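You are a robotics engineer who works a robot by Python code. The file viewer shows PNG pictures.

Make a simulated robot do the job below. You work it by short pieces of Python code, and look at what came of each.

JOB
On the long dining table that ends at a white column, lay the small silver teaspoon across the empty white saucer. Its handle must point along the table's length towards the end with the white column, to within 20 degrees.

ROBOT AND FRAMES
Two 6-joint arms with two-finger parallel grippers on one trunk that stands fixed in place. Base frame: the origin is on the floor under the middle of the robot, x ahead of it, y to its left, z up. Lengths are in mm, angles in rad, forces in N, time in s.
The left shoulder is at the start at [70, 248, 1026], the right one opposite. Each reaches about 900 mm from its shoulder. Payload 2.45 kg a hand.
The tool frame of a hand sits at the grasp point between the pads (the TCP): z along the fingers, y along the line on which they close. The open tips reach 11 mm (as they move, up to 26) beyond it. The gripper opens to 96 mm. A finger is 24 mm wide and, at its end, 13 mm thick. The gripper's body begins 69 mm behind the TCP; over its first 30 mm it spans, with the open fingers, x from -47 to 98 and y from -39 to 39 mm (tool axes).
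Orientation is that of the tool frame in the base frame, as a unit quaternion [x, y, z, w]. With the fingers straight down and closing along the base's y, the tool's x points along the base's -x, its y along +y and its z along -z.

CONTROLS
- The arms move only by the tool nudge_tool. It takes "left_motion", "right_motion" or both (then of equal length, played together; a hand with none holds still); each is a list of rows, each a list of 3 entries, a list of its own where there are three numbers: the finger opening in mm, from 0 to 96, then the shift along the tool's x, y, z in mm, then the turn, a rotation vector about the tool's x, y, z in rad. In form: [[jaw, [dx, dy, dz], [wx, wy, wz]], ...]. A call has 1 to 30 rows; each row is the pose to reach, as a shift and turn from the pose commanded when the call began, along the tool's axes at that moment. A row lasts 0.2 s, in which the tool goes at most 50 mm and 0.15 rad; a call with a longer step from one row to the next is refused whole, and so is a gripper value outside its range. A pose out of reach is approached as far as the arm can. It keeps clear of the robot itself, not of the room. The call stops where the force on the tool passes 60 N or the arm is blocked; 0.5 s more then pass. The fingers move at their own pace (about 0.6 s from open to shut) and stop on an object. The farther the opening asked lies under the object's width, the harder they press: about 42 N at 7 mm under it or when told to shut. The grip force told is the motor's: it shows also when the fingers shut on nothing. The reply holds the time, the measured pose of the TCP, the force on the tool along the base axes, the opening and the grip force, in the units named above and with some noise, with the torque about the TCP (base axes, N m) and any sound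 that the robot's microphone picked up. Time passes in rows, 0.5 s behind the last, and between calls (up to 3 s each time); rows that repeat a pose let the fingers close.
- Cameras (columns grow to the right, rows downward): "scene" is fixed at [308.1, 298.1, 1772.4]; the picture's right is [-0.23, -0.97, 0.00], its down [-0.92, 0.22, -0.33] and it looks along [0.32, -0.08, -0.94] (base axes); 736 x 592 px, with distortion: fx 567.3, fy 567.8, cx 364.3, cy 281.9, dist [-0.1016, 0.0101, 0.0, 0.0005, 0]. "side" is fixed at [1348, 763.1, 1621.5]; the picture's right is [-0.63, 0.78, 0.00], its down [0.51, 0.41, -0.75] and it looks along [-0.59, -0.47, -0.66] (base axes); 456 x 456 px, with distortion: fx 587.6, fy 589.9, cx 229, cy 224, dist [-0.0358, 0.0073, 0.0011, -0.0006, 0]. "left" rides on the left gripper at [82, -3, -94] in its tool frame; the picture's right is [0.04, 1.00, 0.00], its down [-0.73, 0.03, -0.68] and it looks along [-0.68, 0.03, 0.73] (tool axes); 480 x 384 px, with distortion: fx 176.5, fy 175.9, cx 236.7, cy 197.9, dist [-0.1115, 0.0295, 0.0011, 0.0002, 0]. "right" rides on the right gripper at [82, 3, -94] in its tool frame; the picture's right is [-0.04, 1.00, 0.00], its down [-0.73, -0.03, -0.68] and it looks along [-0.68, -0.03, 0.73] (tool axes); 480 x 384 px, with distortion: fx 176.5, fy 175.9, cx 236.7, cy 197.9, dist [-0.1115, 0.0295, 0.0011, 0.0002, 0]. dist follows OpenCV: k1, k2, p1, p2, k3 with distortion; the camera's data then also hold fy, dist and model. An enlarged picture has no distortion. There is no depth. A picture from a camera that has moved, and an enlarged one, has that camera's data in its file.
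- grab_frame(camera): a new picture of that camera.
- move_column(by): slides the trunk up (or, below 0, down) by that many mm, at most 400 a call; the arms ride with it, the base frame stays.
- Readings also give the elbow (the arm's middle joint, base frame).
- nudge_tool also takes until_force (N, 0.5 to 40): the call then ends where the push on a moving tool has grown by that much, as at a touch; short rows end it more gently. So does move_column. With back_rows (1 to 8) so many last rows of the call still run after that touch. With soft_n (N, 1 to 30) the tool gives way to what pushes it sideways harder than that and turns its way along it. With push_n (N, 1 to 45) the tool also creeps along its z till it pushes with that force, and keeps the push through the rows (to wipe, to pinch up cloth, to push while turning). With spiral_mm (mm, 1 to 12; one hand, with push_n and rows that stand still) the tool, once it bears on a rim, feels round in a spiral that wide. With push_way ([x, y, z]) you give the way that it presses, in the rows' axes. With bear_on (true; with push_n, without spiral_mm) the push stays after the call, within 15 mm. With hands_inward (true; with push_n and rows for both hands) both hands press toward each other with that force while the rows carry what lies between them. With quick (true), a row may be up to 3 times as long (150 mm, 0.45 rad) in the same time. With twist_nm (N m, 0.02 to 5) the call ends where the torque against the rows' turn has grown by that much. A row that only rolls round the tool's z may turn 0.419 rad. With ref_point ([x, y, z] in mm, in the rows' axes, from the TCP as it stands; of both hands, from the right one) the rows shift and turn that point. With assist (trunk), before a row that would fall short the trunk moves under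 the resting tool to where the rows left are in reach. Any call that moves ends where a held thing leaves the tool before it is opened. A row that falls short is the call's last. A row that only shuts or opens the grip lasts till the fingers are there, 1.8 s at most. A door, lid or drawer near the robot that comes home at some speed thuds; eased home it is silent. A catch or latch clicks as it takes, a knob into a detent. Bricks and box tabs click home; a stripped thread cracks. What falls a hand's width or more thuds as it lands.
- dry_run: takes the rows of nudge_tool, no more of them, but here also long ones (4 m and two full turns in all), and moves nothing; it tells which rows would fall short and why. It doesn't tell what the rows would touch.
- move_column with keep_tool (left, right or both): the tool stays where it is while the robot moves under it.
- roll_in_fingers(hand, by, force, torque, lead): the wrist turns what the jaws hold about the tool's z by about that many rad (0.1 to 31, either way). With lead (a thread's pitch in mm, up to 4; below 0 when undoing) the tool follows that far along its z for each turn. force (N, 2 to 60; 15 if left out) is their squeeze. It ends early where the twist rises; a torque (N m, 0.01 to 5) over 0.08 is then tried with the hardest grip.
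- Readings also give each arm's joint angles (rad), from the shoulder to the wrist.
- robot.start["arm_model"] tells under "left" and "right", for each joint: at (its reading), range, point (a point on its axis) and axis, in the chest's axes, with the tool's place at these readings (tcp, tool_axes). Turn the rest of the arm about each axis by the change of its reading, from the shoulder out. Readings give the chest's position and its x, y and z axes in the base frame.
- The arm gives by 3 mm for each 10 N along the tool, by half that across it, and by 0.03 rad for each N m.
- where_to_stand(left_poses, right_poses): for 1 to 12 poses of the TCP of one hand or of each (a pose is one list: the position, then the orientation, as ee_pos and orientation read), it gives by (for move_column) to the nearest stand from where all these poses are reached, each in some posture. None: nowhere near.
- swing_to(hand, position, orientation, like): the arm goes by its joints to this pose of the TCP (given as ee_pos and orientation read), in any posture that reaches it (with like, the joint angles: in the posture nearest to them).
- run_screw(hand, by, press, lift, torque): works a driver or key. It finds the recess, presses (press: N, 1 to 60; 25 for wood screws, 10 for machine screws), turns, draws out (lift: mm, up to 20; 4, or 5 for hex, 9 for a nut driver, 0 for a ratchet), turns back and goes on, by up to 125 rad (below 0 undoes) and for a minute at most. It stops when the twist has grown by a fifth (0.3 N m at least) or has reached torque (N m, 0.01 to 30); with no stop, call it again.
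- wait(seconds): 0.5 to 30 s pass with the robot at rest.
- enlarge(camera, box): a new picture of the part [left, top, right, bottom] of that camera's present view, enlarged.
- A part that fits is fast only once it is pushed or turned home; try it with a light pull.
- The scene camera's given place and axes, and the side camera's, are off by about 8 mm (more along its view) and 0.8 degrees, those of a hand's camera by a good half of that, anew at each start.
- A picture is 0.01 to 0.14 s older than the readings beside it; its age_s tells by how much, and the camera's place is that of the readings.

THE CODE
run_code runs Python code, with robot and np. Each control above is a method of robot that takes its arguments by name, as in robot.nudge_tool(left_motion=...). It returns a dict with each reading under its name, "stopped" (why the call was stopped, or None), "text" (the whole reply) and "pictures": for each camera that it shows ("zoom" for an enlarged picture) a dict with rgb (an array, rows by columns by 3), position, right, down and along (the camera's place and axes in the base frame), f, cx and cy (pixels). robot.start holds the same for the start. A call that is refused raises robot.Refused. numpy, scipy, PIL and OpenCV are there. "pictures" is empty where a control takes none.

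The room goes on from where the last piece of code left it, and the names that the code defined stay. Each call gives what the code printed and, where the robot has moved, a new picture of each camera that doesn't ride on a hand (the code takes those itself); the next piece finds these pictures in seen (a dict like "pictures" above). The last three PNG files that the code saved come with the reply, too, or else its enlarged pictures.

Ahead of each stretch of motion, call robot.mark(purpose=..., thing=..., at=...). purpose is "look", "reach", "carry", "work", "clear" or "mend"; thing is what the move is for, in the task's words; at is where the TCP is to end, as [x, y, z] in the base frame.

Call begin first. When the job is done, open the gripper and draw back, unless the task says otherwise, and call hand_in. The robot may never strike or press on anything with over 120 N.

Request:
begin()

```text
The code runs in /workdir/runs/start0.
time_s: 0.0
left_ee_pos: [680.7, 247.7, 995.9]
left_orientation: [0.0, 1.0, -0.001, 0.0]
left_contact_force: [-0.1, 0.0, -0.2]
left_wrist_torque: [-0.01, -0.01, 0.04]
left_grip_width: 95.9
left_grip_force: 0.0
left_joint angles: [2.323, 0.0, 0.0, 1.023, 0.0, -1.295, 0.0]
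left_elbow: [368.3, 247.9, 1261.0]
right_ee_pos: [680.0, -248.5, 1011.3]
right_orientation: [0.001, 1.0, 0.0, 0.0]
right_contact_force: [0.7, 0.5, -0.4]
right_wrist_torque: [-0.01, -0.01, -0.01]
right_grip_width: 96.0
right_grip_force: 0.0
right_joint angles: [2.33, 0.0, 0.0, 0.99, -0.002, -1.335, 0.002]
right_elbow: [364.9, -245.3, 1261.8]
trunk travel left (down, up): [-510.0, 330.0]
chest position: [3.8, 0.1, 1024.5]
chest axes: [[1.0, 0.0, -0.0048], [0.0, 1.0, 0.0], [0.0048, 0.0, 1.0]]
at 0 s; pictures: scene, side
```

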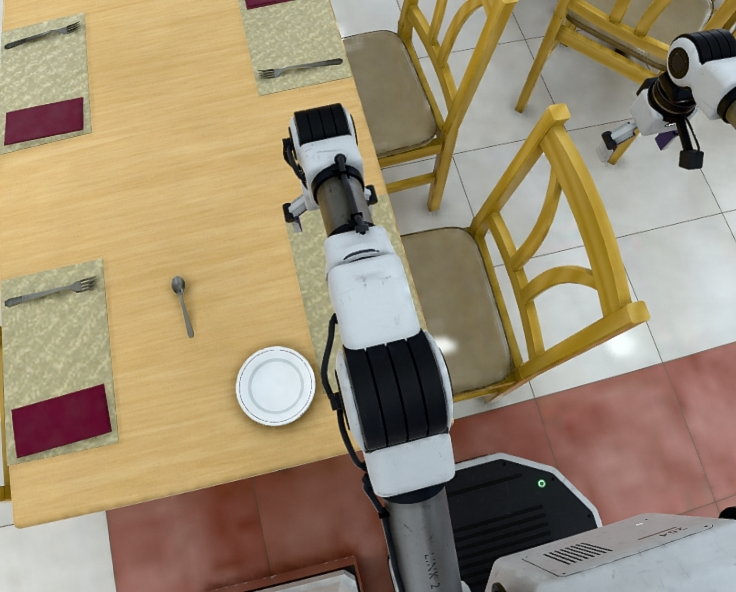

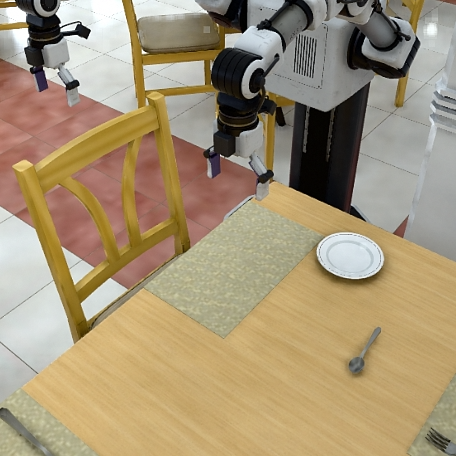

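```python
import numpy as np, cv2
from PIL import Image
print(robot.start.keys())
for k,v in robot.start['pictures'].items():
    print(k,{a:b for a,b in v.items() if a!='rgb'})
print(robot.start['arm_model'])
z1=robot.enlarge(camera='scene',box=[130,255,230,355])
z2=robot.enlarge(camera='side',box=[320,310,400,390])
l=robot.grab_frame(camera='left')
for n,r,k in (('a',z1,'zoom'),('b',z2,'zoom'),('c',l,'left')):
    p=r['pictures'][k]
    print({a:b for a,b in p.items() if a!='rgb'},p['rgb'].shape)
    Image.fromarray(p['rgb']).save(n+'.png')
```

```text
dict_keys(['stopped', 'text', 'time_s', 'left_ee_pos', 'left_orientation', 'left_contact_force', 'left_wrist_torque', 'left_grip_width', 'left_grip_force', 'left_joint angles', 'left_elbow', 'right_ee_pos', 'right_orientation', 'right_contact_force', 'right_wrist_torque', 'right_grip_width', 'right_grip_force', 'right_joint angles', 'right_elbow', 'trunk travel left (down, up)', 'chest position', 'chest axes', 'pictures', 'arm_model'])
scene {'position': array([ 308.1,  298.1, 1772.4]), 'right': array([-0.235, -0.972,  0.   ]), 'down': array([-0.918 ,  0.2219, -0.3287]), 'along': array([ 0.3195, -0.0772, -0.9444]), 'f': 567.3, 'cx': 364.3, 'cy': 281.9, 'fy': 567.8, 'dist': array([-0.1016,  0.0101,  0.    ,  0.0005,  0.    ]), 'model': 'radial', 'age_s': 0.124}
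right {'position': array([ 596.6, -246.4, 1103.3]), 'right': array([ 0.0414,  0.9992, -0.0011]), 'down': array([ 0.7341, -0.0296,  0.6784]), 'along': array([ 0.6778, -0.029 , -0.7347]), 'f': 176.5, 'cx': 236.7, 'cy': 197.9, 'fy': 175.9, 'dist': array([-0.1115,  0.0295,  0.0011,  0.0002,  0.    ]), 'model': 'radial', 'age_s': 0.119}
left {'position': array([ 598. ,  244.2, 1089.6]), 'right': array([-0.0388,  0.9992, -0.0027]), 'down': array([0.7336, 0.0303, 0.6789]), 'along': array([ 0.6785,  0.0244, -0.7342]), 'f': 176.5, 'cx': 236.7, 'cy': 197.9, 'fy': 175.9, 'dist': array([-0.1115,  0.0295,  0.0011,  0.0002,  0.    ]), 'model': 'radial', 'age_s': 0.139}
side {'position': array([1348. ,  763.1, 1621.5]), 'right': array([-0.6252,  0.7804,  0.    ]), 'down': array([ 0.5131,  0.4111, -0.7535]), 'along': array([-0.588 , -0.4711, -0.6575]), 'f': 587.6, 'cx': 229.0, 'cy': 224.0, 'fy': 589.9, 'dist': array([-0.0358,  0.0073,  0.0011, -0.0006,  0.    ]), 'model': 'radial', 'age_s': 0.135}
{'left': {'at': [2.32303, 0.0, 0.0, 1.02311, 0.00052, -1.29469, -0.00052], 'range': [[-1.15192, 2.96706], [-0.40143, 2.56563], [0.0, 0.0], [0.03491, 2.51327], [-2.86234, 2.86234], [-2.00713, 2.00713], [-3.00197, 3.00197]], 'point': [[65.1, 175.9, 0.6], [65.1, 248.2, 0.6], [147.0, 248.2, 78.0], [359.5, 248.2, 236.1], [463.7, 248.2, 239.9], [667.9, 248.2, 184.2], [668.5, 248.2, 129.2]], 'axis': [[0.0, -1.0, 0.0], [-0.6868, 0.0, 0.7268], [0.0, 0.0, 0.0], [0.0, 1.0, 0.0], [-0.9648, 0.0, 0.2629], [0.0001, -1.0, 0.0005], [-0.0101, 0.0005, 0.9999]], 'slides': [False, False, False, False, False, False, False], 'tcp': [670.0, 248.1, -22.4], 'tool_axes': [[-0.9999, 0.0005, -0.0101], [0.0005, 1.0, -0.0005], [0.0101, -0.0005, -0.9999]]}, 'right': {'at': [2.32932, 0.0, 0.0, 0.99047, -0.00087, -1.335, 0.00122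], 'range': [[-1.15192, 2.96706], [-0.40143, 2.56563], [0.0, 0.0], [0.03491, 2.51327], [-2.86234, 2.86234], [-2.00713, 2.00713], [-3.00197, 3.00197]], 'point': [[65.1, -175.9, 0.6], [65.1, -248.3, 0.6], [146.5, -248.3, 78.5], [358.0, -248.3, 238.0], [462.0, -248.3, 245.7], [668.2, -248.3, 198.1], [668.7, -248.3, 143.1]], 'axis': [[0.0, -1.0, 0.0], [0.6913, 0.0, -0.7225], [0.0, 0.0, 0.0], [0.0, 1.0, 0.0001], [0.9743, 0.0, -0.2252], [0.0002, -1.0, 0.0008], [0.0086, -0.0008, -1.0]], 'slides': [False, False, False, False, False, False, False], 'tcp': [670.0, -248.5, -8.5], 'tool_axes': [[-1.0, 0.001, -0.0086], [0.001, 1.0, -0.0008], [0.0086, -0.0008, -1.0]]}}
{'position': array([ 308.1,  298.1, 1772.4]), 'right': array([-0.235, -0.972,  0.   ]), 'down': array([-0.918 ,  0.2219, -0.3287]), 'along': array([ 0.3195, -0.0772, -0.9444]), 'f': 3279.4, 'cx': 1449.4, 'cy': 158.0, 'age_s': 0.124} (589, 736, 3)
{'position': array([1348. ,  763.1, 1621.5]), 'right': array([-0.6252,  0.7804,  0.    ]), 'down': array([ 0.5131,  0.4111, -0.7535]), 'along': array([-0.588 , -0.4711, -0.6575]), 'f': 3314.2, 'cx': -514.1, 'cy': -482.5, 'age_s': 0.135} (456, 456, 3)
{'position': array([ 598. ,  244.2, 1089.6]), 'right': array([-0.0388,  0.9992, -0.0027]), 'down': array([0.7336, 0.0303, 0.6789]), 'along': array([ 0.6785,  0.0244, -0.7342]), 'f': 176.5, 'cx': 236.7, 'cy': 197.9, 'fy': 175.9, 'dist': array([-0.1115,  0.0295,  0.0011,  0.0002,  0.    ]), 'model': 'radial', 'age_s': 0.139} (384, 480, 3)
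at 0 s; pictures: a.png, b.png, c.png
```

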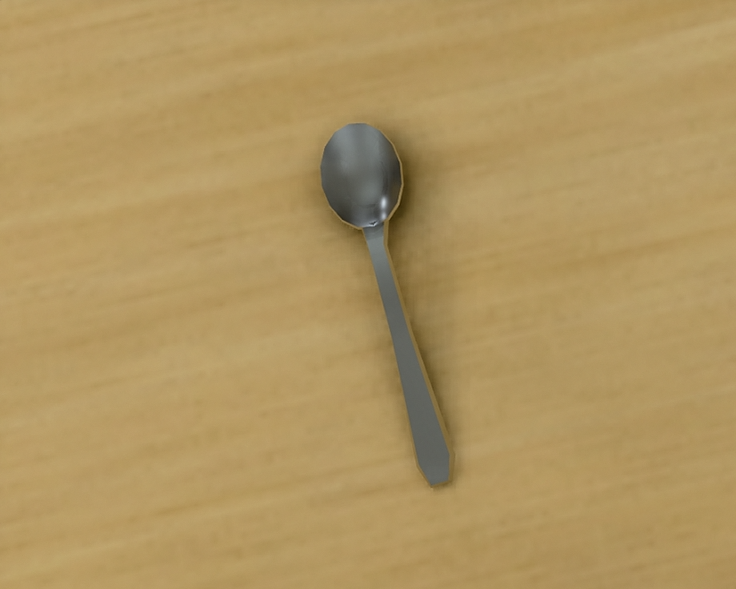

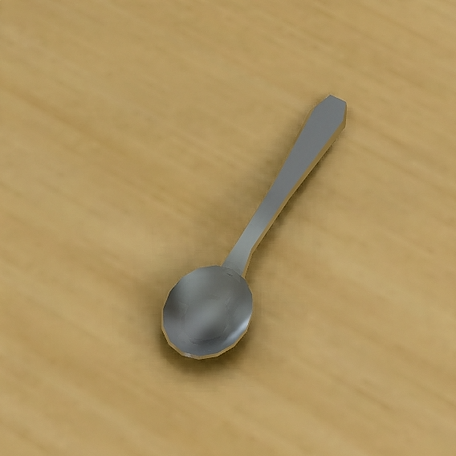

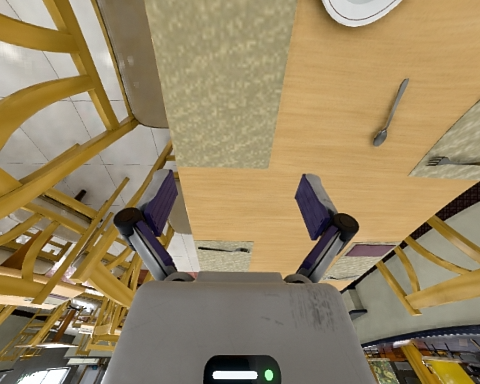

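```python
def ray(p,uv):
    uv=np.array(uv,float)
    if 'dist' in p:
        K=np.array([[p['f'],0,p['cx']],[0,p.get('fy',p['f']),p['cy']],[0,0,1]])
        n=cv2.undistortPointsIter(uv.reshape(1,1,2),K,np.array(p['dist'],float),None,None,(3,100,1e-9)).ravel()
    else:
        n=np.array([(uv[0]-p['cx'])/p['f'],(uv[1]-p['cy'])/p.get('fy',p['f'])])
    d=np.array(p['along'])+n[0]*np.array(p['right'])+n[1]*np.array(p['down'])
    return np.array(p['position'],float),d/np.linalg.norm(d)
def onz(p,uv,z):
    o,d=ray(p,uv); return o+d*(z-o[2])/d[2]
def tri(*pairs):
    A=np.zeros((3,3));b=np.zeros(3);rs=[]
    for p,uv in pairs:
        o,d=ray(p,uv);M=np.eye(3)-np.outer(d,d);A+=M;b+=M@o;rs.append((o,M))
    x=np.linalg.solve(A,b)
    return x.round(1),[round(float(np.linalg.norm(M@(x-o))),1) for o,M in rs]
def proj(p,X):
    v=np.array(X,float)-p['position'];c=np.array([v@p['right'],v@p['down'],v@p['along']])
    K=np.array([[p['f'],0,p['cx']],[0,p.get('fy',p['f']),p['cy']],[0,0,1]])
    return cv2.projectPoints(c.reshape(1,3),np.zeros(3),np.zeros(3),K,np.array(p.get('dist',np.zeros(5)),float))[0].ravel()
A=z1['pictures']['zoom'];B=z2['pictures']['zoom'];L0=l['pictures']['left']
print('handle end',tri((A,(439,485)),(B,(338,98))),tri((A,(439,485)),(B,(338,98)),(L0,(407,79))))
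print('neck',tri((A,(373,226)),(B,(233,269))))
print('bowl tip',tri((A,(354,123)),(B,(190,356))),tri((A,(354,123)),(B,(190,356)),(L0,(376,146))))
z3=robot.enlarge(camera='scene',box=[220,335,335,440])
z4=robot.enlarge(camera='side',box=[305,210,395,300])
z5=robot.enlarge(camera='side',box=[256,60,456,260])
for n,r in (('a',z3),('b',z4),('c',z5)):
    Image.fromarray(r['pictures']['zoom']['rgb']).save(n+'.png')
```

```text
handle end (array([622.5, 548.8, 754.6]), [4.1, 4.1]) (array([620.8, 546.7, 747.6]), [7.7, 3.4, 5.8])
neck (array([710.6, 556.6, 761.8]), [3.5, 3.5])
bowl tip (array([747.3, 560.2, 760.5]), [1.6, 1.6]) (array([746. , 558. , 752.8]), [6.4, 2.8, 6.1])
at 0 s; pictures: a.png, b.png, c.png
```

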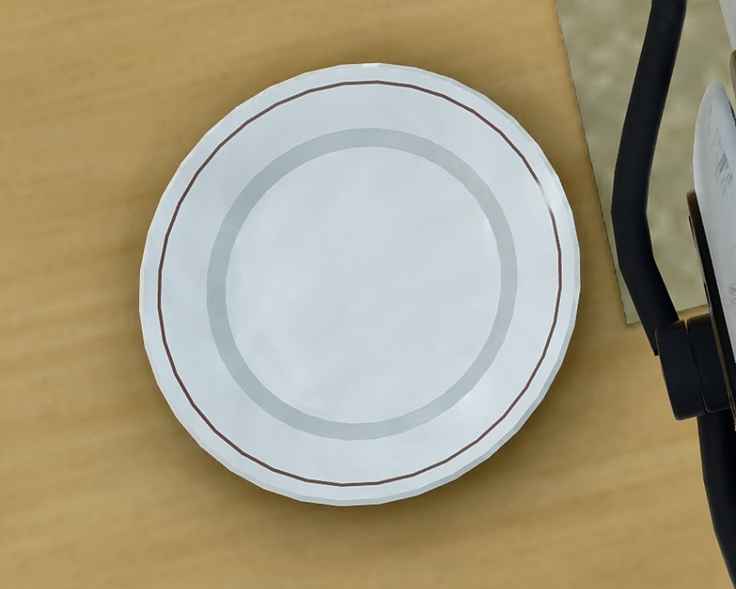

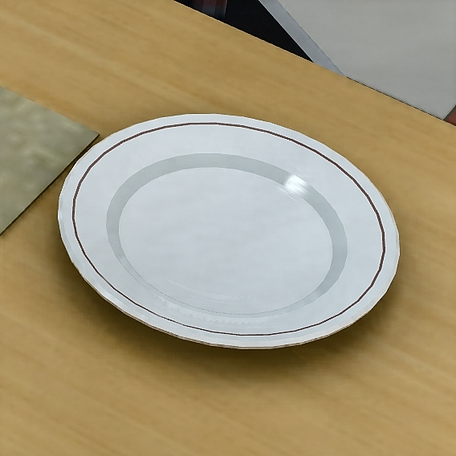

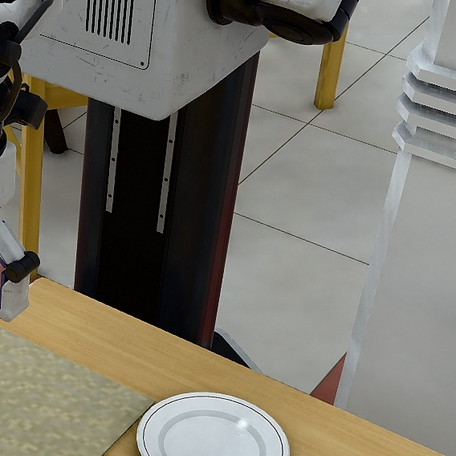

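```python
S=robot.start['pictures']['scene'];D=robot.start['pictures']['side']
C=z3['pictures']['zoom'];E=z4['pictures']['zoom'];F=z5['pictures']['zoom']
print('mat corner',tri((C,(627,323)),(E,(100,135))))
print('mat corner2 L0/side',tri((L0,(269,168)),(D,(224,338))))
for z in (750,):
    print('near edge',[onz(S,uv,z).round() for uv in [(15,527),(355,458)]])
    print('right edge',[onz(S,uv,z).round() for uv in [(331,0),(400,235)]])
    print('left edge',[onz(S,uv,z).round() for uv in [(15,527),(0,400)]])
    print('side edges',[onz(D,uv,z).round() for uv in [(272,181),(456,263),(0,402)]])
print('column base',[onz(S,uv,0).round() for uv in [(355,556),(210,589),(348,570)]])
print('col',[onz(F,uv,0).round() for uv in [(346,352),(310,395)]])
from scipy.optimize import least_squares
def ringpts(p,c0,test):
    im=p['rgb'].astype(int); m=test(im); return np.argwhere(m)[:,::-1]
for p,n in ((C,'C'),(E,'E')):
    im=p['rgb'].astype(int)
    m=((im[...,2]>im[...,0]-10)&(im[...,2]>130)).astype(np.uint8)
    m=cv2.morphologyEx(m,cv2.MORPH_CLOSE,np.ones((7,7)))
    cs,_=cv2.findContours(m,cv2.RETR_EXTERNAL,cv2.CHAIN_APPROX_NONE)
    c=max(cs,key=cv2.contourArea)[:,0,:]
    for z in (760,770,780):
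        P=np.array([onz(p,uv,z)[:2] for uv in c[::5]])
        r=least_squares(lambda q:np.linalg.norm(P-q[:2],axis=1)-q[2],[*P.mean(0),70])
        print(n,z,r.x.round(1),r.fun.std().round(2))
Image.fromarray(robot.enlarge(camera='scene',box=[150,440,400,592])['pictures']['zoom']['rgb']).save('a.png')
z6=robot.enlarge(camera='left',box=[340,65,445,160]);G=z6['pictures']['zoom']
Image.fromarray(G['rgb']).save('b.png')
Image.fromarray(robot.start['pictures']['right']['rgb']).resize((960,768)).save('c.png')
```

```text
mat corner (array([466.9, 332.1, 749. ]), [3.2, 3.2])
mat corner2 L0/side (array([819.7, 327.3, 743.4]), [0.5, 0.5])
near edge [array([356., 917., 750.]), array([343., 306., 750.])]
right edge [array([1363.,  125.,  750.]), array([732., 123., 750.])]
left edge [array([356., 917., 750.]), array([587., 930., 750.])]
side edges [array([377., 121., 750.]), array([366., 590., 750.]), array([1164.,  122.,  750.])]
column base [array([ 99., 377.,   0.]), array([103., 805.,   0.]), array([ 66., 405.,   0.])]
col [array([-633.,  165.,    0.]), array([-479.,  167.,    0.])]
C 760 [497.8 415.6  70.9] 0.12
C 770 [496.  414.5  70.2] 0.12
C 780 [494.1 413.3  69.5] 0.12
E 760 [494.  405.6  69.6] 0.35
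E 770 [503.9 409.8  68.8] 0.35
E 780 [513.8 413.9  67.9] 0.34
at 0 s; pictures: a.png, b.png, c.png
```

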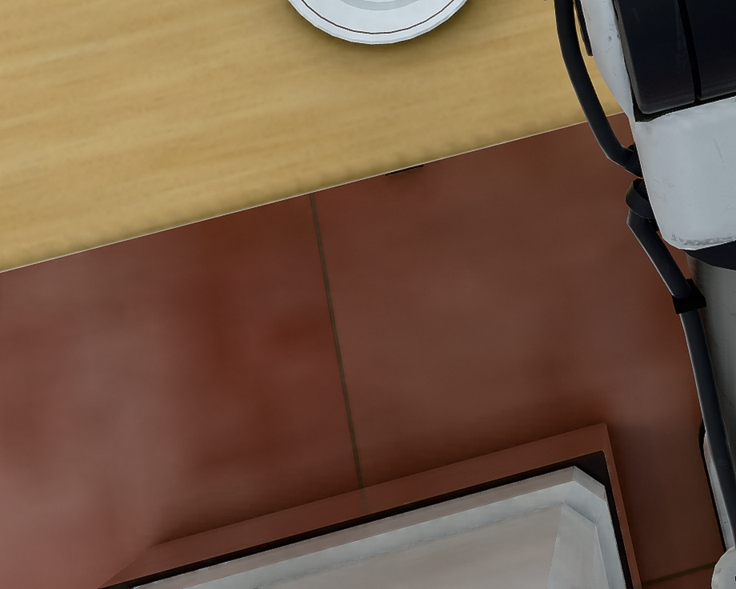

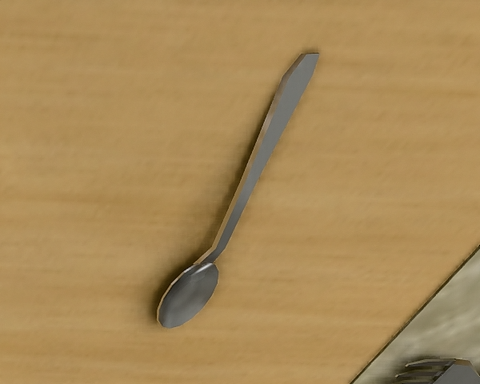

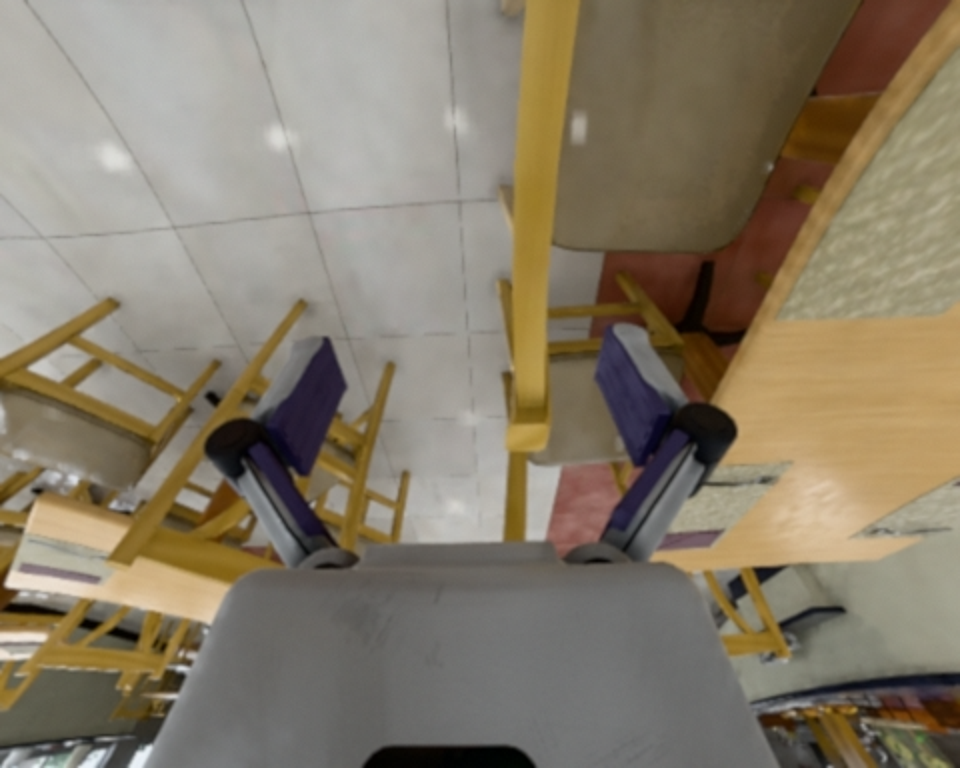

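```python
from scipy.spatial.transform import Rotation as R
def circ(p,pts,z):
    P=np.array([onz(p,uv,z)[:2] for uv in pts])
    r=least_squares(lambda q:np.linalg.norm(P-q[:2],axis=1)-q[2],[*P.mean(0),50],loss='soft_l1')
    return r.x,r.fun.std()
rings={'floor':([(226,287),(362,146),(502,280),(364,423)],[(119,222),(205,167),(333,250),(245,314),(150,181),(300,197)]),
'step':([(207,287),(362,128),(518,280),(362,440)],[(105,222),(205,153),(348,245),(245,319),(140,171),(310,186)]),
'red':([(159,287),(366,82),(560,275),(350,485)],[(73,210),(205,123),(384,245),(250,335),(110,149),(340,169)])}
for k,(a,b) in rings.items():
    for z in (748,752,756,760,764):
        ca,_=circ(C,a,z);cb,s=circ(E,b,z)
        print(k,z,ca.round(1),cb.round(1),(cb-ca).round(1),round(s,2))
def Rt(yaw,pitch=0):
    return R.from_euler('z',yaw)*R.from_euler('y',pitch)*R.from_quat([0,1,0,0])
cmd={'p':np.array(robot.start['left_ee_pos'],float),'R':R.from_quat(robot.start['left_orientation']),'j':96.}
def rows_from(ps,Rs,js):
    Ri=cmd['R'].inv()
    return [[float(j),Ri.apply(np.array(p)-cmd['p']).tolist(),(Ri*r).as_rotvec().tolist()] for p,r,j in zip(ps,Rs,js)]
def path(p1,R1,j1,n,ctrl=()):
    t=np.arange(1,n+1)/n; s=t*t*(3-2*t)
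    P=[cmd['p'],*[np.array(c,float) for c in ctrl],np.array(p1,float)]
    from math import comb
    m=len(P)-1
    ps=[sum(comb(m,i)*u**i*(1-u)**(m-i)*P[i] for i in range(m+1)) for u in s]
    rv=(cmd['R'].inv()*R1).as_rotvec()
    return rows_from(ps,[cmd['R']*R.from_rotvec(rv*u) for u in s],[cmd['j']+(j1-cmd['j'])*u for u in s])
yaw=np.radians(5.2)
pre=np.array([686,553,850.])
rows=path(pre,Rt(yaw),36,13,ctrl=[(686,540,980)])
print(robot.dry_run(left_motion=rows)['text'])
print(robot.dry_run(left_motion=rows_from([pre,(686,553,772),(686,553,840),(495,412,840),(495,412,780)],[Rt(yaw)]*3+[Rt(0,0.1)]*2,[36]*5))['text'])
```

```text
floor 748 [498.7 415.9  45.1] [489.8 404.1  44.4] [ -9.  -11.8  -0.7] 0.22
floor 752 [498.  415.4  44.9] [493.7 405.7  44.2] [-4.3 -9.7 -0.7] 0.22
floor 756 [497.2 415.   44.8] [497.6 407.4  44. ] [ 0.4 -7.6 -0.7] 0.22
floor 760 [496.5 414.5  44.6] [501.6 409.   43.8] [ 5.1 -5.5 -0.8] 0.22
floor 764 [495.8 414.1  44.4] [505.5 410.7  43.6] [ 9.7 -3.4 -0.8] 0.22
step 748 [499.2 416.3  50.8] [486.9 403.   50.3] [-12.3 -13.3  -0.5] 0.35
step 752 [498.4 415.8  50.6] [490.8 404.7  50.1] [ -7.6 -11.2  -0.6] 0.35
step 756 [497.7 415.4  50.4] [494.8 406.3  49.8] [-2.9 -9.1 -0.6] 0.34
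step 760 [496.9 414.9  50.2] [498.7 408.   49.6] [ 1.8 -6.9 -0.6] 0.34
step 764 [496.2 414.4  50. ] [502.7 409.6  49.4] [ 6.5 -4.8 -0.7] 0.34
red 748 [500.1 417.1  65.6] [482.  400.7  64.7] [-18.1 -16.4  -0.9] 0.31
red 752 [499.3 416.6  65.3] [485.9 402.4  64.4] [-13.4 -14.3  -0.9] 0.31
red 756 [498.6 416.2  65.1] [489.9 404.   64.1] [ -8.7 -12.2  -1. ] 0.3
red 760 [497.8 415.7  64.8] [493.9 405.7  63.8] [ -4. -10.  -1.] 0.3
red 764 [497.1 415.2  64.5] [497.8 407.3  63.5] [ 0.7 -7.9 -1.1] 0.3
every row is in reach
every row is in reach
at 0 s; pictures: scene, side
```

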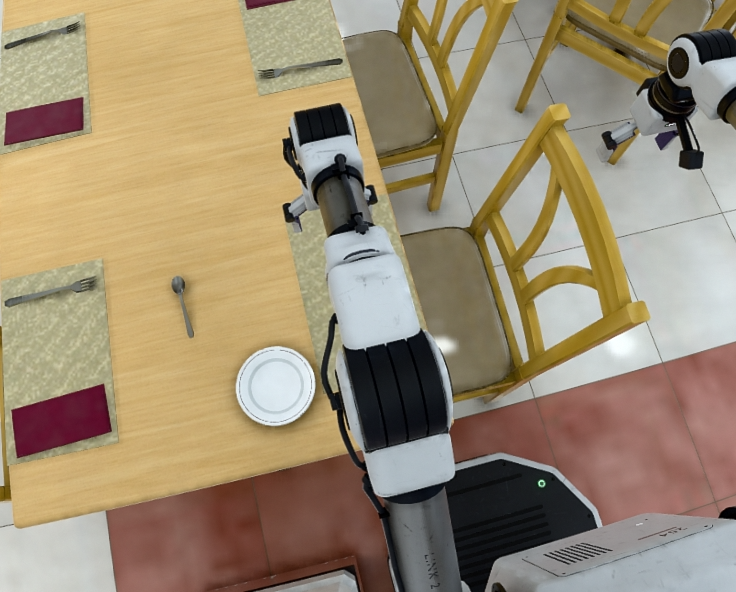

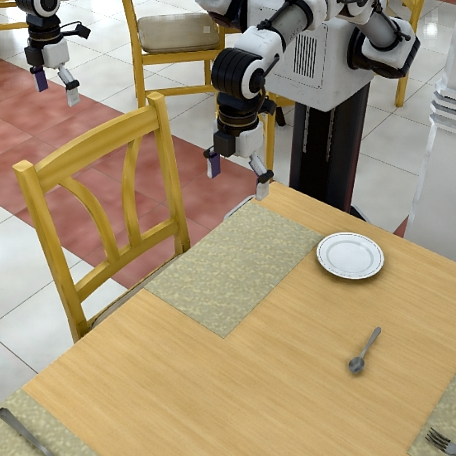

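```python
pre=np.array([688,553,835.])
robot.mark(purpose='reach',thing='small silver teaspoon',at=[688,553,773])
rows=path(pre,Rt(yaw),32,14,ctrl=[(688,540,960)])
print(np.linalg.norm(np.diff([[0,0,0]]+[r[1] for r in rows],axis=0),axis=1).round())
r=robot.nudge_tool(left_motion=rows)
cmd.update(p=pre,R=Rt(yaw),j=32.)
print(r['text'])
L1=robot.grab_frame(camera='left')['pictures']['left']
Image.fromarray(L1['rgb']).resize((960,768),Image.LANCZOS).save('a.png')
H=robot.enlarge(camera='left',box=[140,50,340,210])['pictures']['zoom']
Image.fromarray(H['rgb']).resize((960,768),Image.LANCZOS).save('b.png')
print({a:b for a,b in H.items() if a!='rgb'},H['rgb'].shape)
I=robot.enlarge(camera='side',box=[310,270,430,390])['pictures']['zoom']
Image.fromarray(I['rgb']).resize((912,912),Image.LANCZOS).save('c.png')
```

```text
[ 9. 23. 34. 41. 43. 42. 39. 34. 29. 25. 20. 15. 10.  4.]
time_s: 3.5
left_ee_pos: [689.3, 554.7, 834.4]
left_orientation: [-0.043, 0.999, -0.001, -0.001]
left_contact_force: [-0.4, 0.1, 1.2]
left_wrist_torque: [0.01, 0.0, 0.0]
left_grip_width: 32.5
left_grip_force: 0.1
left_joint angles: [1.803, 0.471, 0.0, 0.393, -0.103, -1.384, -0.356]
left_elbow: [403.4, 420.4, 1071.7]
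right_ee_pos: [681.1, -246.9, 1010.9]
right_orientation: [0.001, 1.0, -0.001, 0.0]
right_contact_force: [1.0, -0.4, 0.8]
right_wrist_torque: [-0.03, 0.02, -0.01]
right_grip_width: 96.0
right_grip_force: 0.0
right_joint angles: [2.328, 0.0, 0.0, 0.988, -0.002, -1.337, 0.002]
right_elbow: [364.9, -247.2, 1261.5]
left joints allow a turn about the tool's z of: [2.618, -3.316]
trunk travel left (down, up): [-510.0, 330.0]
chest position: [4.8, 1.4, 1025.4]
chest axes: [[1.0, 0.0, -0.0048], [0.0, 1.0, -0.0011], [0.0048, 0.0011, 1.0]]
{'position': array([606.3, 545. , 927.9]), 'right': array([-0.1252,  0.9922, -0.0025]), 'down': array([0.7282, 0.0936, 0.6791]), 'along': array([ 0.6739,  0.0831, -0.7341]), 'f': 382.7, 'cx': 231.9, 'cy': 356.6, 'age_s': 0.123} (384, 480, 3)
at 4 s; pictures: scene, side, a.png, b.png, c.png
```

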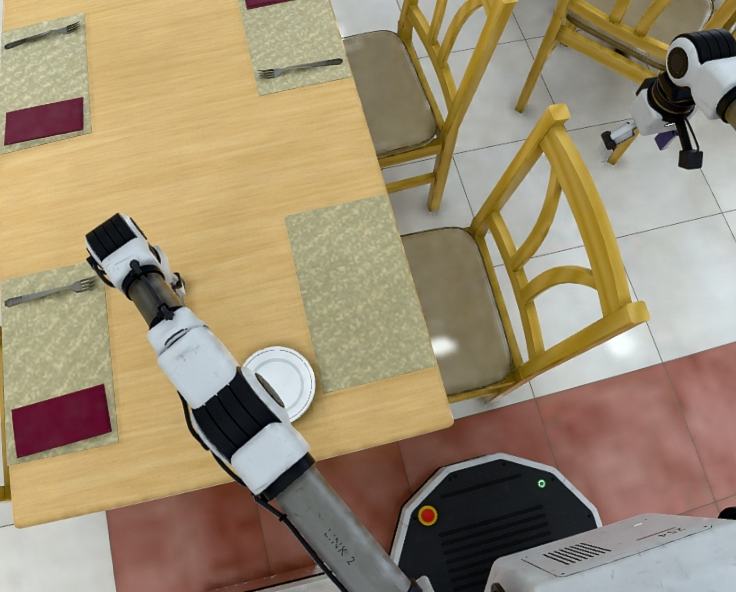

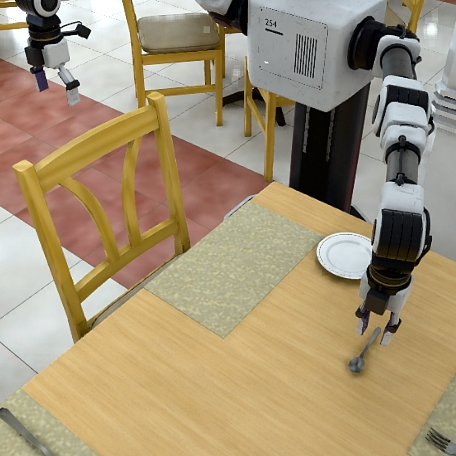

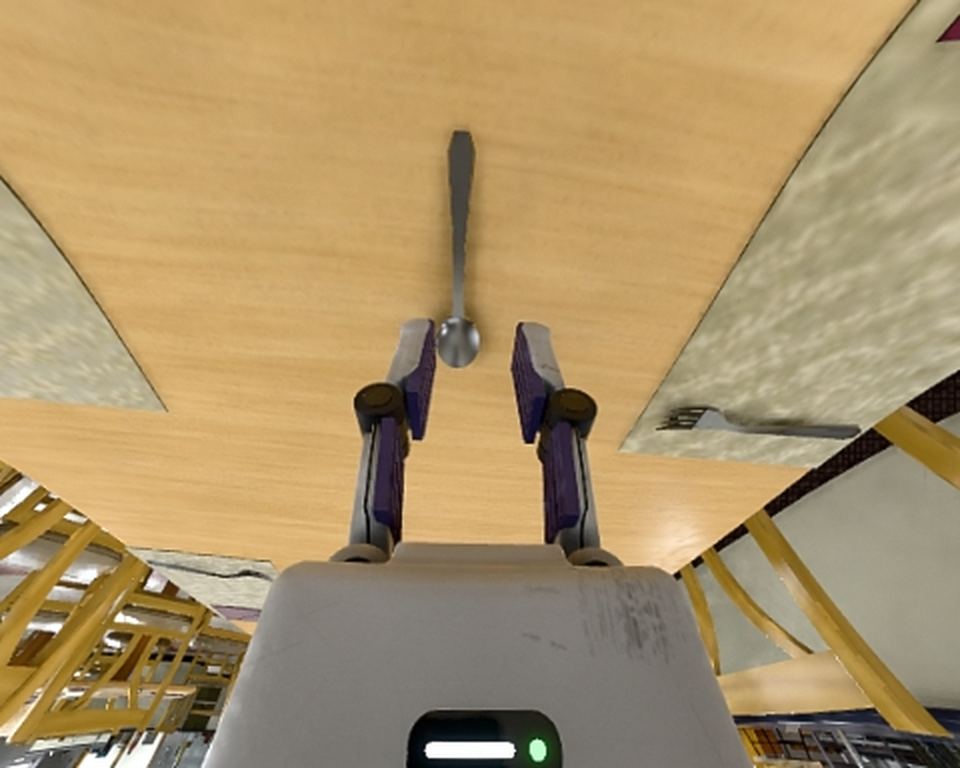

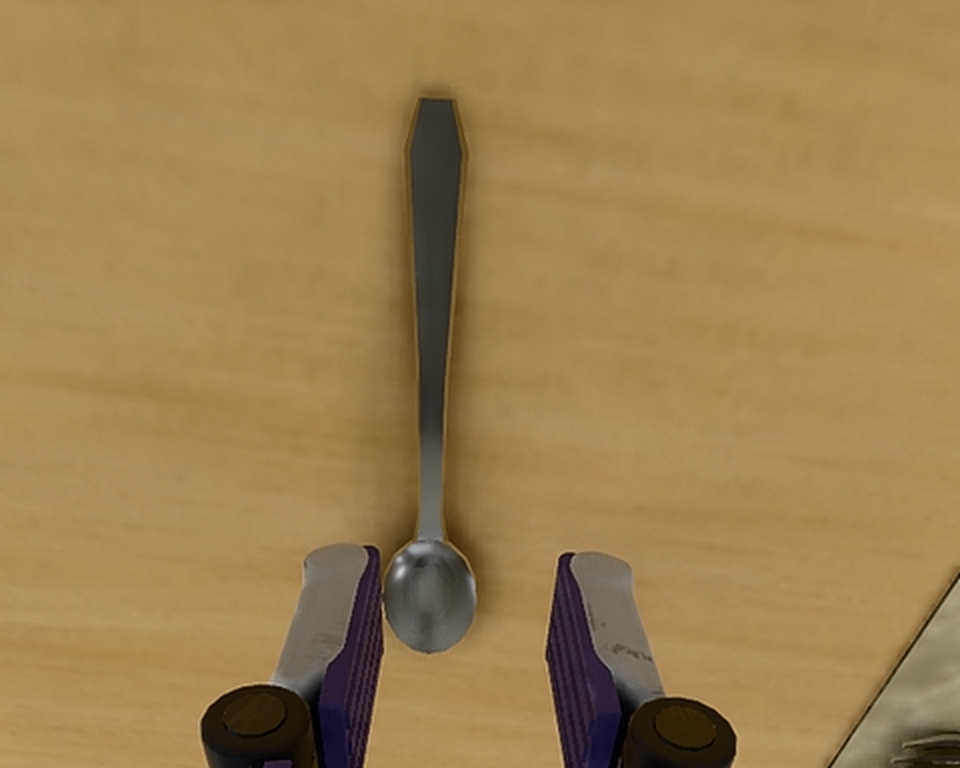

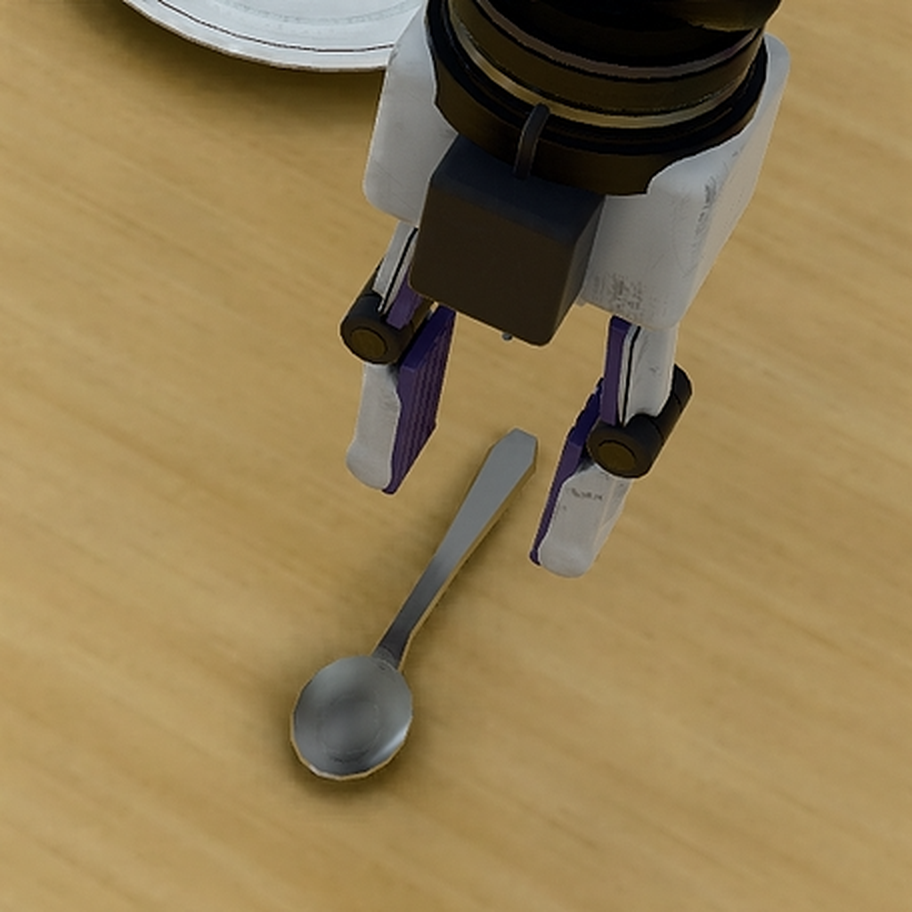

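```python
h=lambda u,v:((u+.5)/2-.5,(v+.5)/2-.5)
tcp=np.array(r['left_ee_pos']);Rm=R.from_quat(r['left_orientation'])
T=lambda X:Rm.inv().apply(np.array(X)-tcp).round(1)
for n,a,g,i in (('end',(436,98),(311,53),(526,433)),('neck',(430,540),(206,262),(385,657)),('tip',(429,652),(166,327),(325,777)),('wide',(436,152),(297,77),(513,460))):
    x=tri((H,h(*a)),(G,g)); y=tri((H,h(*a)),(I,h(*i)))
    print(n,x,T(x[0]),y,T(y[0]))
print('mat corner',tri((L0,(269,168)),(L1,h(167,411))))
print('mat corner b',tri((L0,(409,175)),(L1,h(619,451))))
# finger tips
for uv,yy in (((379,548),-16.25),((560,555),16.25)):
    o,d=ray(H,h(*uv));o=Rm.inv().apply(o-tcp);d=Rm.inv().apply(d)
    print('tip x=11',(o+d*(11-o[0])/d[0]).round(1))
for yy in(-16.25,16.25):
    print(proj(I,tcp+Rm.apply([-11,yy,25]))*2)
```

```text
end (array([619.5, 540.9, 745.3]), [0.0, 0.0]) [70.5 -7.6 89.3] (array([619.1, 542.1, 747.5]), [1.2, 1.2]) [70.8 -6.4 87.1]
neck (array([708.1, 548.4, 751.6]), [0.2, 0.2]) [-18.4  -7.7  82.8] (array([706.3, 549.6, 754.6]), [1.3, 1.3]) [-16.7  -6.4  79.8]
tip (array([745.9, 551.5, 749.7]), [0.6, 0.6]) [-56.3  -7.9  84.6] (array([743.6, 553.9, 752.8]), [2.3, 2.3]) [-54.2  -5.3  81.5]
wide (array([628. , 541.7, 744.8]), [0.2, 0.2]) [62.  -7.5 89.7] (array([627.3, 543. , 745.7]), [1.4, 1.4]) [62.6 -6.2 88.8]
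mat corner (array([818.5, 326.4, 746.5]), [0.5, 0.5])
mat corner b (array([815.3, 690.8, 748.9]), [0.9, 0.9])
tip x=11 [ 11.  -15.4  28.3]
tip x=11 [11.  17.5 28.1]
[385.02580617 474.35266695]
[517.13220145 537.7535591 ]
at 4 s; pictures: none, as the robot has not moved
```

```python
g=cmd['p']+cmd['R'].apply([2,-8.5,0]); g[2]=780
robot.mark(purpose='reach',thing='small silver teaspoon',at=[float(g[0]),float(g[1]),772])
rows=path(g,Rt(yaw),32,5,ctrl=[(g[0],g[1],810)])
r=robot.nudge_tool(left_motion=rows)
cmd.update(p=g.copy())
print(g,r['stopped'],r['left_ee_pos'],r['left_orientation'],r['left_contact_force'],r['left_grip_width'])
H2=robot.enlarge(camera='left',box=[140,60,340,220])['pictures']['zoom']
Image.fromarray(H2['rgb']).resize((960,768),Image.LANCZOS).save('b.png')
I2=robot.enlarge(camera='side',box=[310,280,430,400])['pictures']['zoom']
Image.fromarray(I2['rgb']).resize((912,912),Image.LANCZOS).save('c.png')
```

```text
[686.77860813 544.35371745 780.        ] None [687.2, 545.3, 779.5] [-0.043, 0.999, -0.001, -0.001] [-0.1, 0.4, -0.9] 32.5
at 5 s; pictures: scene, side, b.png, c.png
```

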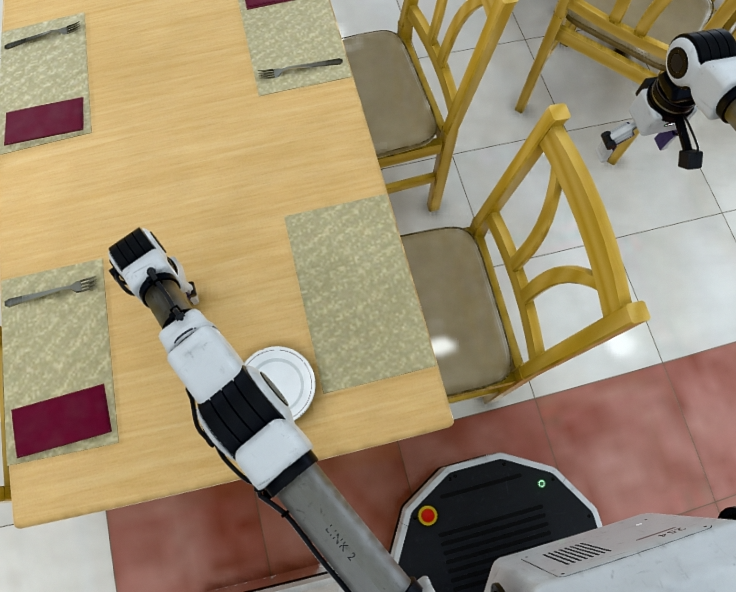

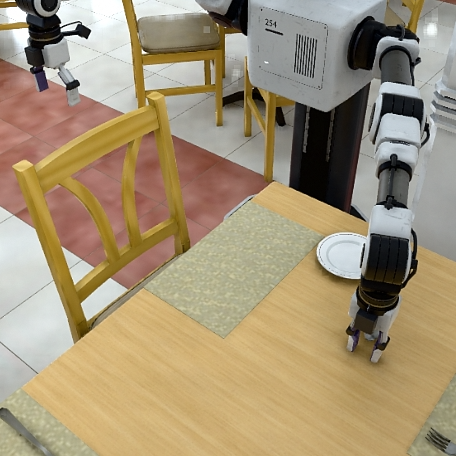

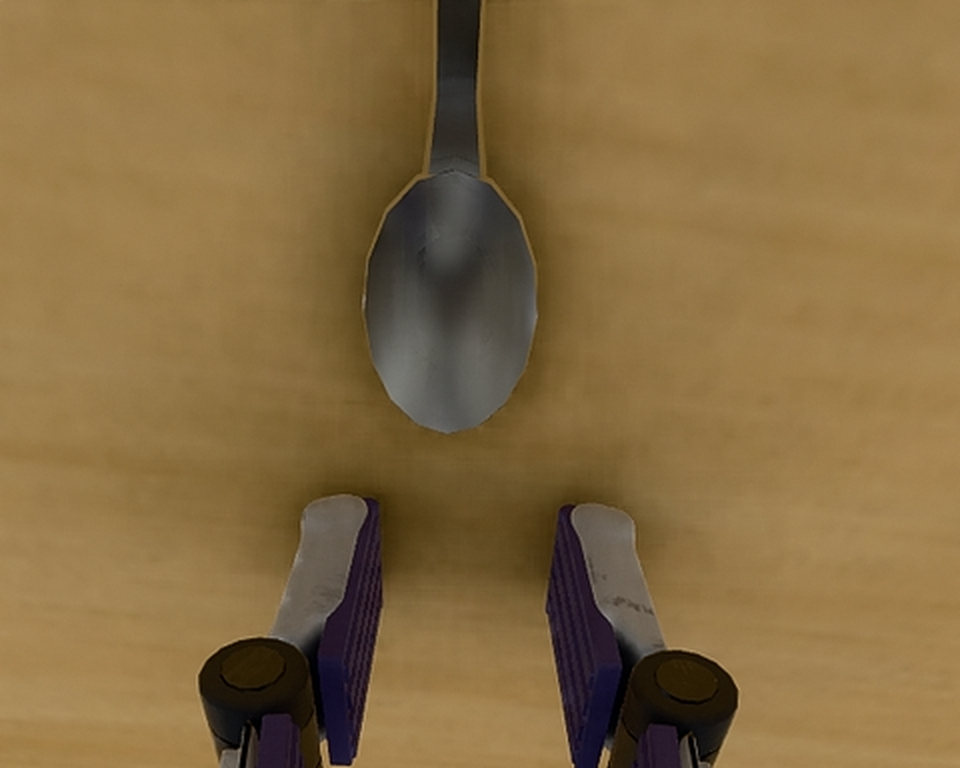

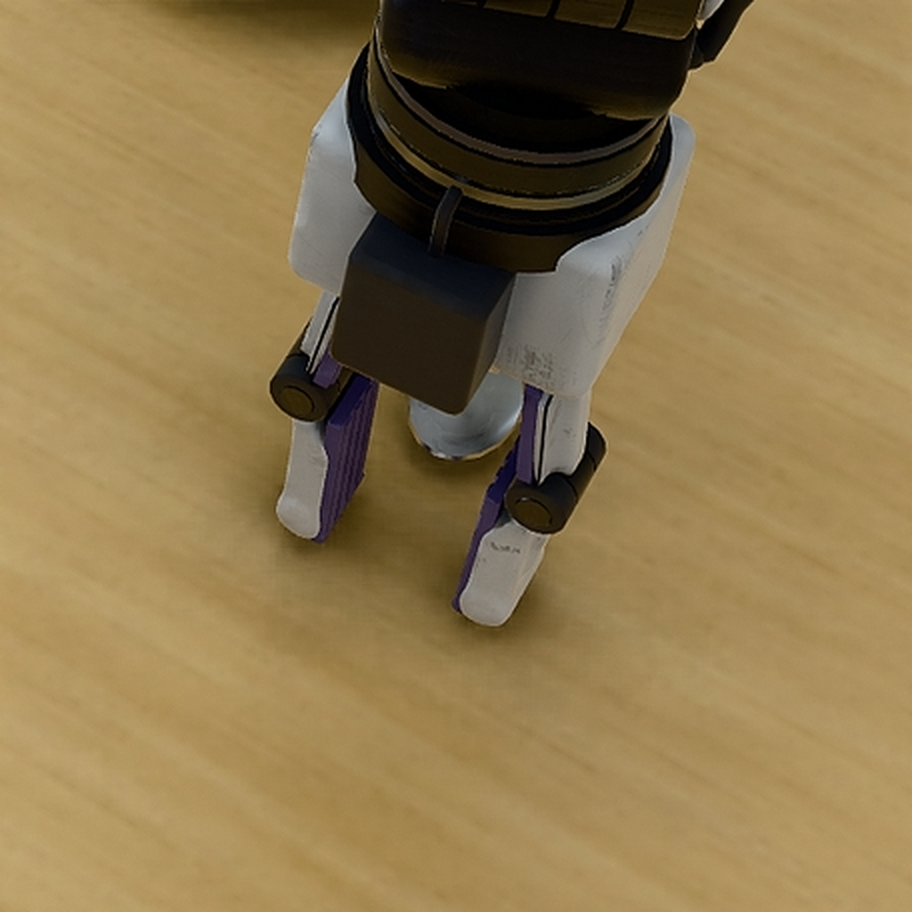

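```python
print(r['text'])
L2=robot.grab_frame(camera='left')['pictures']['left']
Image.fromarray(L2['rgb']).resize((960,768),Image.LANCZOS).save('a.png')
H3=robot.enlarge(camera='left',box=[130,0,340,168])['pictures']['zoom']
Image.fromarray(H3['rgb']).resize((960,768),Image.LANCZOS).save('b.png')
I3=robot.enlarge(camera='side',box=[290,220,450,380])['pictures']['zoom']
Image.fromarray(I3['rgb']).resize((912,912),Image.LANCZOS).save('c.png')
print(onz(H2,h(448,432),749.7),onz(H2,h(455,171),751.6),onz(H2,h(460,0),751))
```

```text
time_s: 5.1
left_ee_pos: [687.2, 545.3, 779.5]
left_orientation: [-0.043, 0.999, -0.001, -0.001]
left_contact_force: [-0.1, 0.4, -0.9]
left_wrist_torque: [-0.01, -0.01, 0.01]
left_grip_width: 32.5
left_grip_force: 0.0
left_joint angles: [1.754, 0.461, 0.0, 0.476, -0.082, -1.258, -0.344]
left_elbow: [405.7, 415.0, 1058.8]
right_ee_pos: [681.3, -246.8, 1010.8]
right_orientation: [0.001, 1.0, -0.001, 0.0]
right_contact_force: [0.1, 0.6, -0.2]
right_wrist_torque: [0.0, 0.0, -0.01]
right_grip_width: 96.0
right_grip_force: 0.0
right_joint angles: [2.328, 0.0, 0.0, 0.988, -0.002, -1.337, 0.002]
right_elbow: [364.9, -247.2, 1261.5]
left joints allow a turn about the tool's z of: [2.618, -3.316]
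trunk travel left (down, up): [-510.0, 330.0]
chest position: [5.0, 1.3, 1025.4]
chest axes: [[1.0, 0.0, -0.005], [0.0, 1.0, -0.0011], [0.005, 0.0011, 1.0]]
[666.67476124 537.98565555 749.7       ] [628.3083793  534.65195955 751.6       ] [610.83735767 533.17423809 751.        ]
at 5 s; pictures: a.png, b.png, c.png
```

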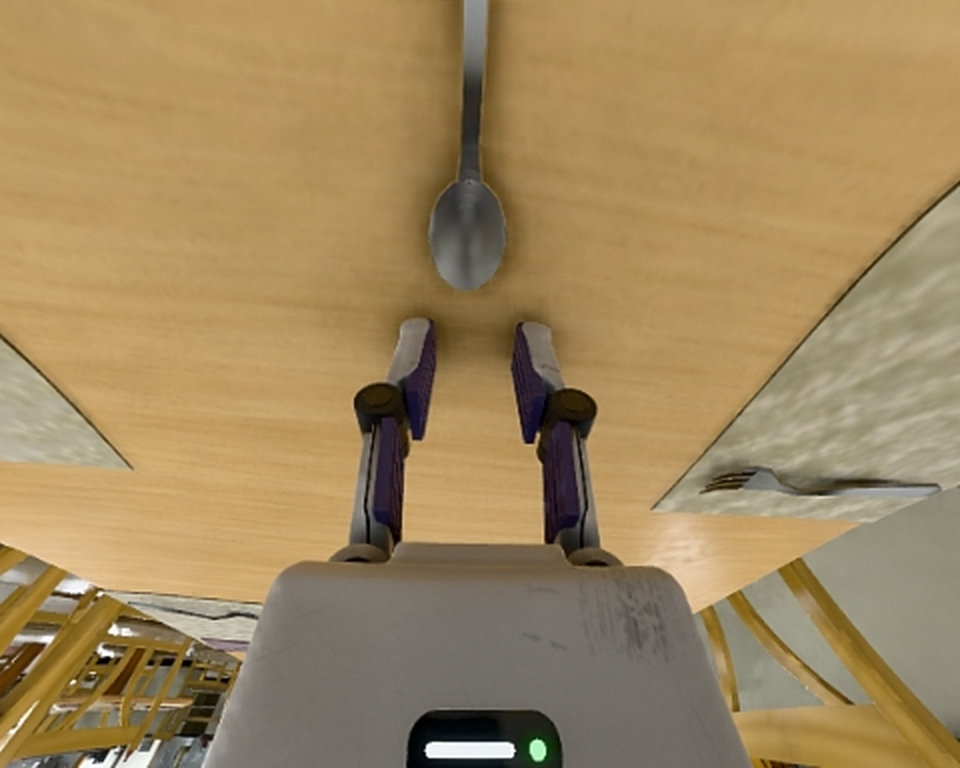

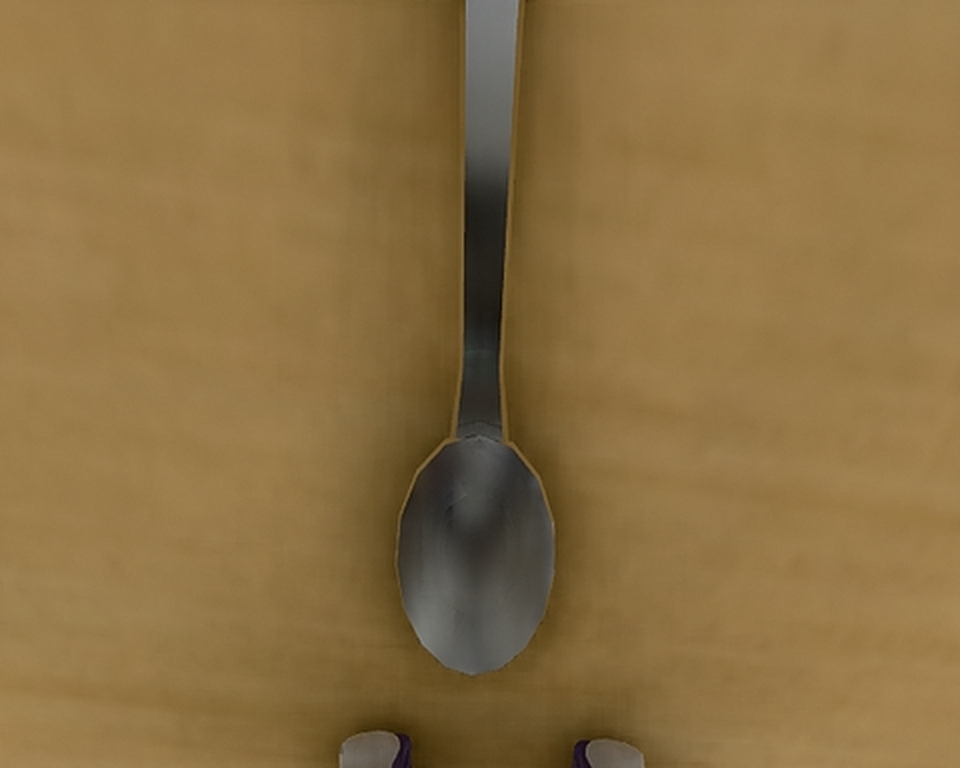

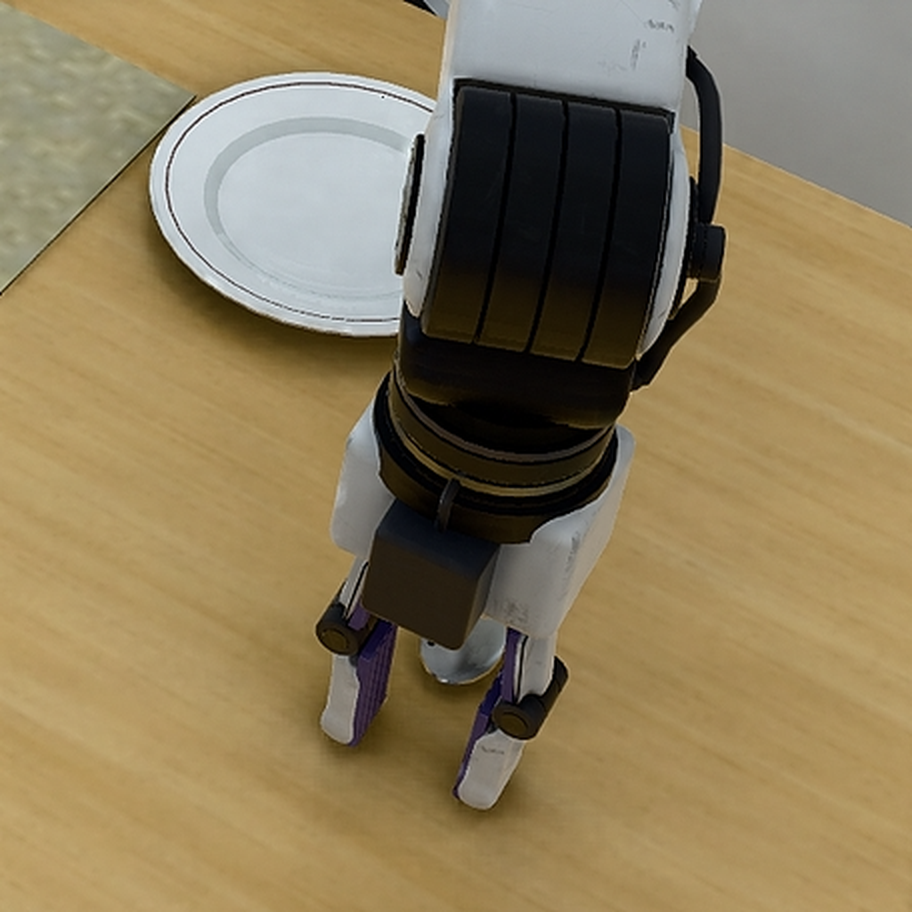

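```python
g2=g+np.array([-79.5,-13.7,0])
robot.mark(purpose='mend',thing='small silver teaspoon',at=[float(g2[0]),float(g2[1]),780])
rows=path(g2,Rt(yaw),32,7,ctrl=[g+[-10,-6,24],g2+[10,0,24]])
r=robot.nudge_tool(left_motion=rows)
cmd.update(p=g2.copy())
print(g2,r['stopped'],r['left_ee_pos'],r['left_orientation'],r['left_contact_force'],r['left_grip_width'])
H4=robot.enlarge(camera='left',box=[100,30,380,254])['pictures']['zoom']
Image.fromarray(H4['rgb']).resize((960,768),Image.LANCZOS).save('b.png')
I4=robot.enlarge(camera='side',box=[310,260,430,380])['pictures']['zoom']
Image.fromarray(I4['rgb']).resize((912,912),Image.LANCZOS).save('c.png')
```

```text
[607.27860813 530.65371745 780.        ] None [606.4, 530.5, 781.2] [-0.043, 0.999, -0.001, 0.0] [0.2, 0.6, 0.3] 32.5
at 8 s; pictures: scene, side, b.png, c.png
```

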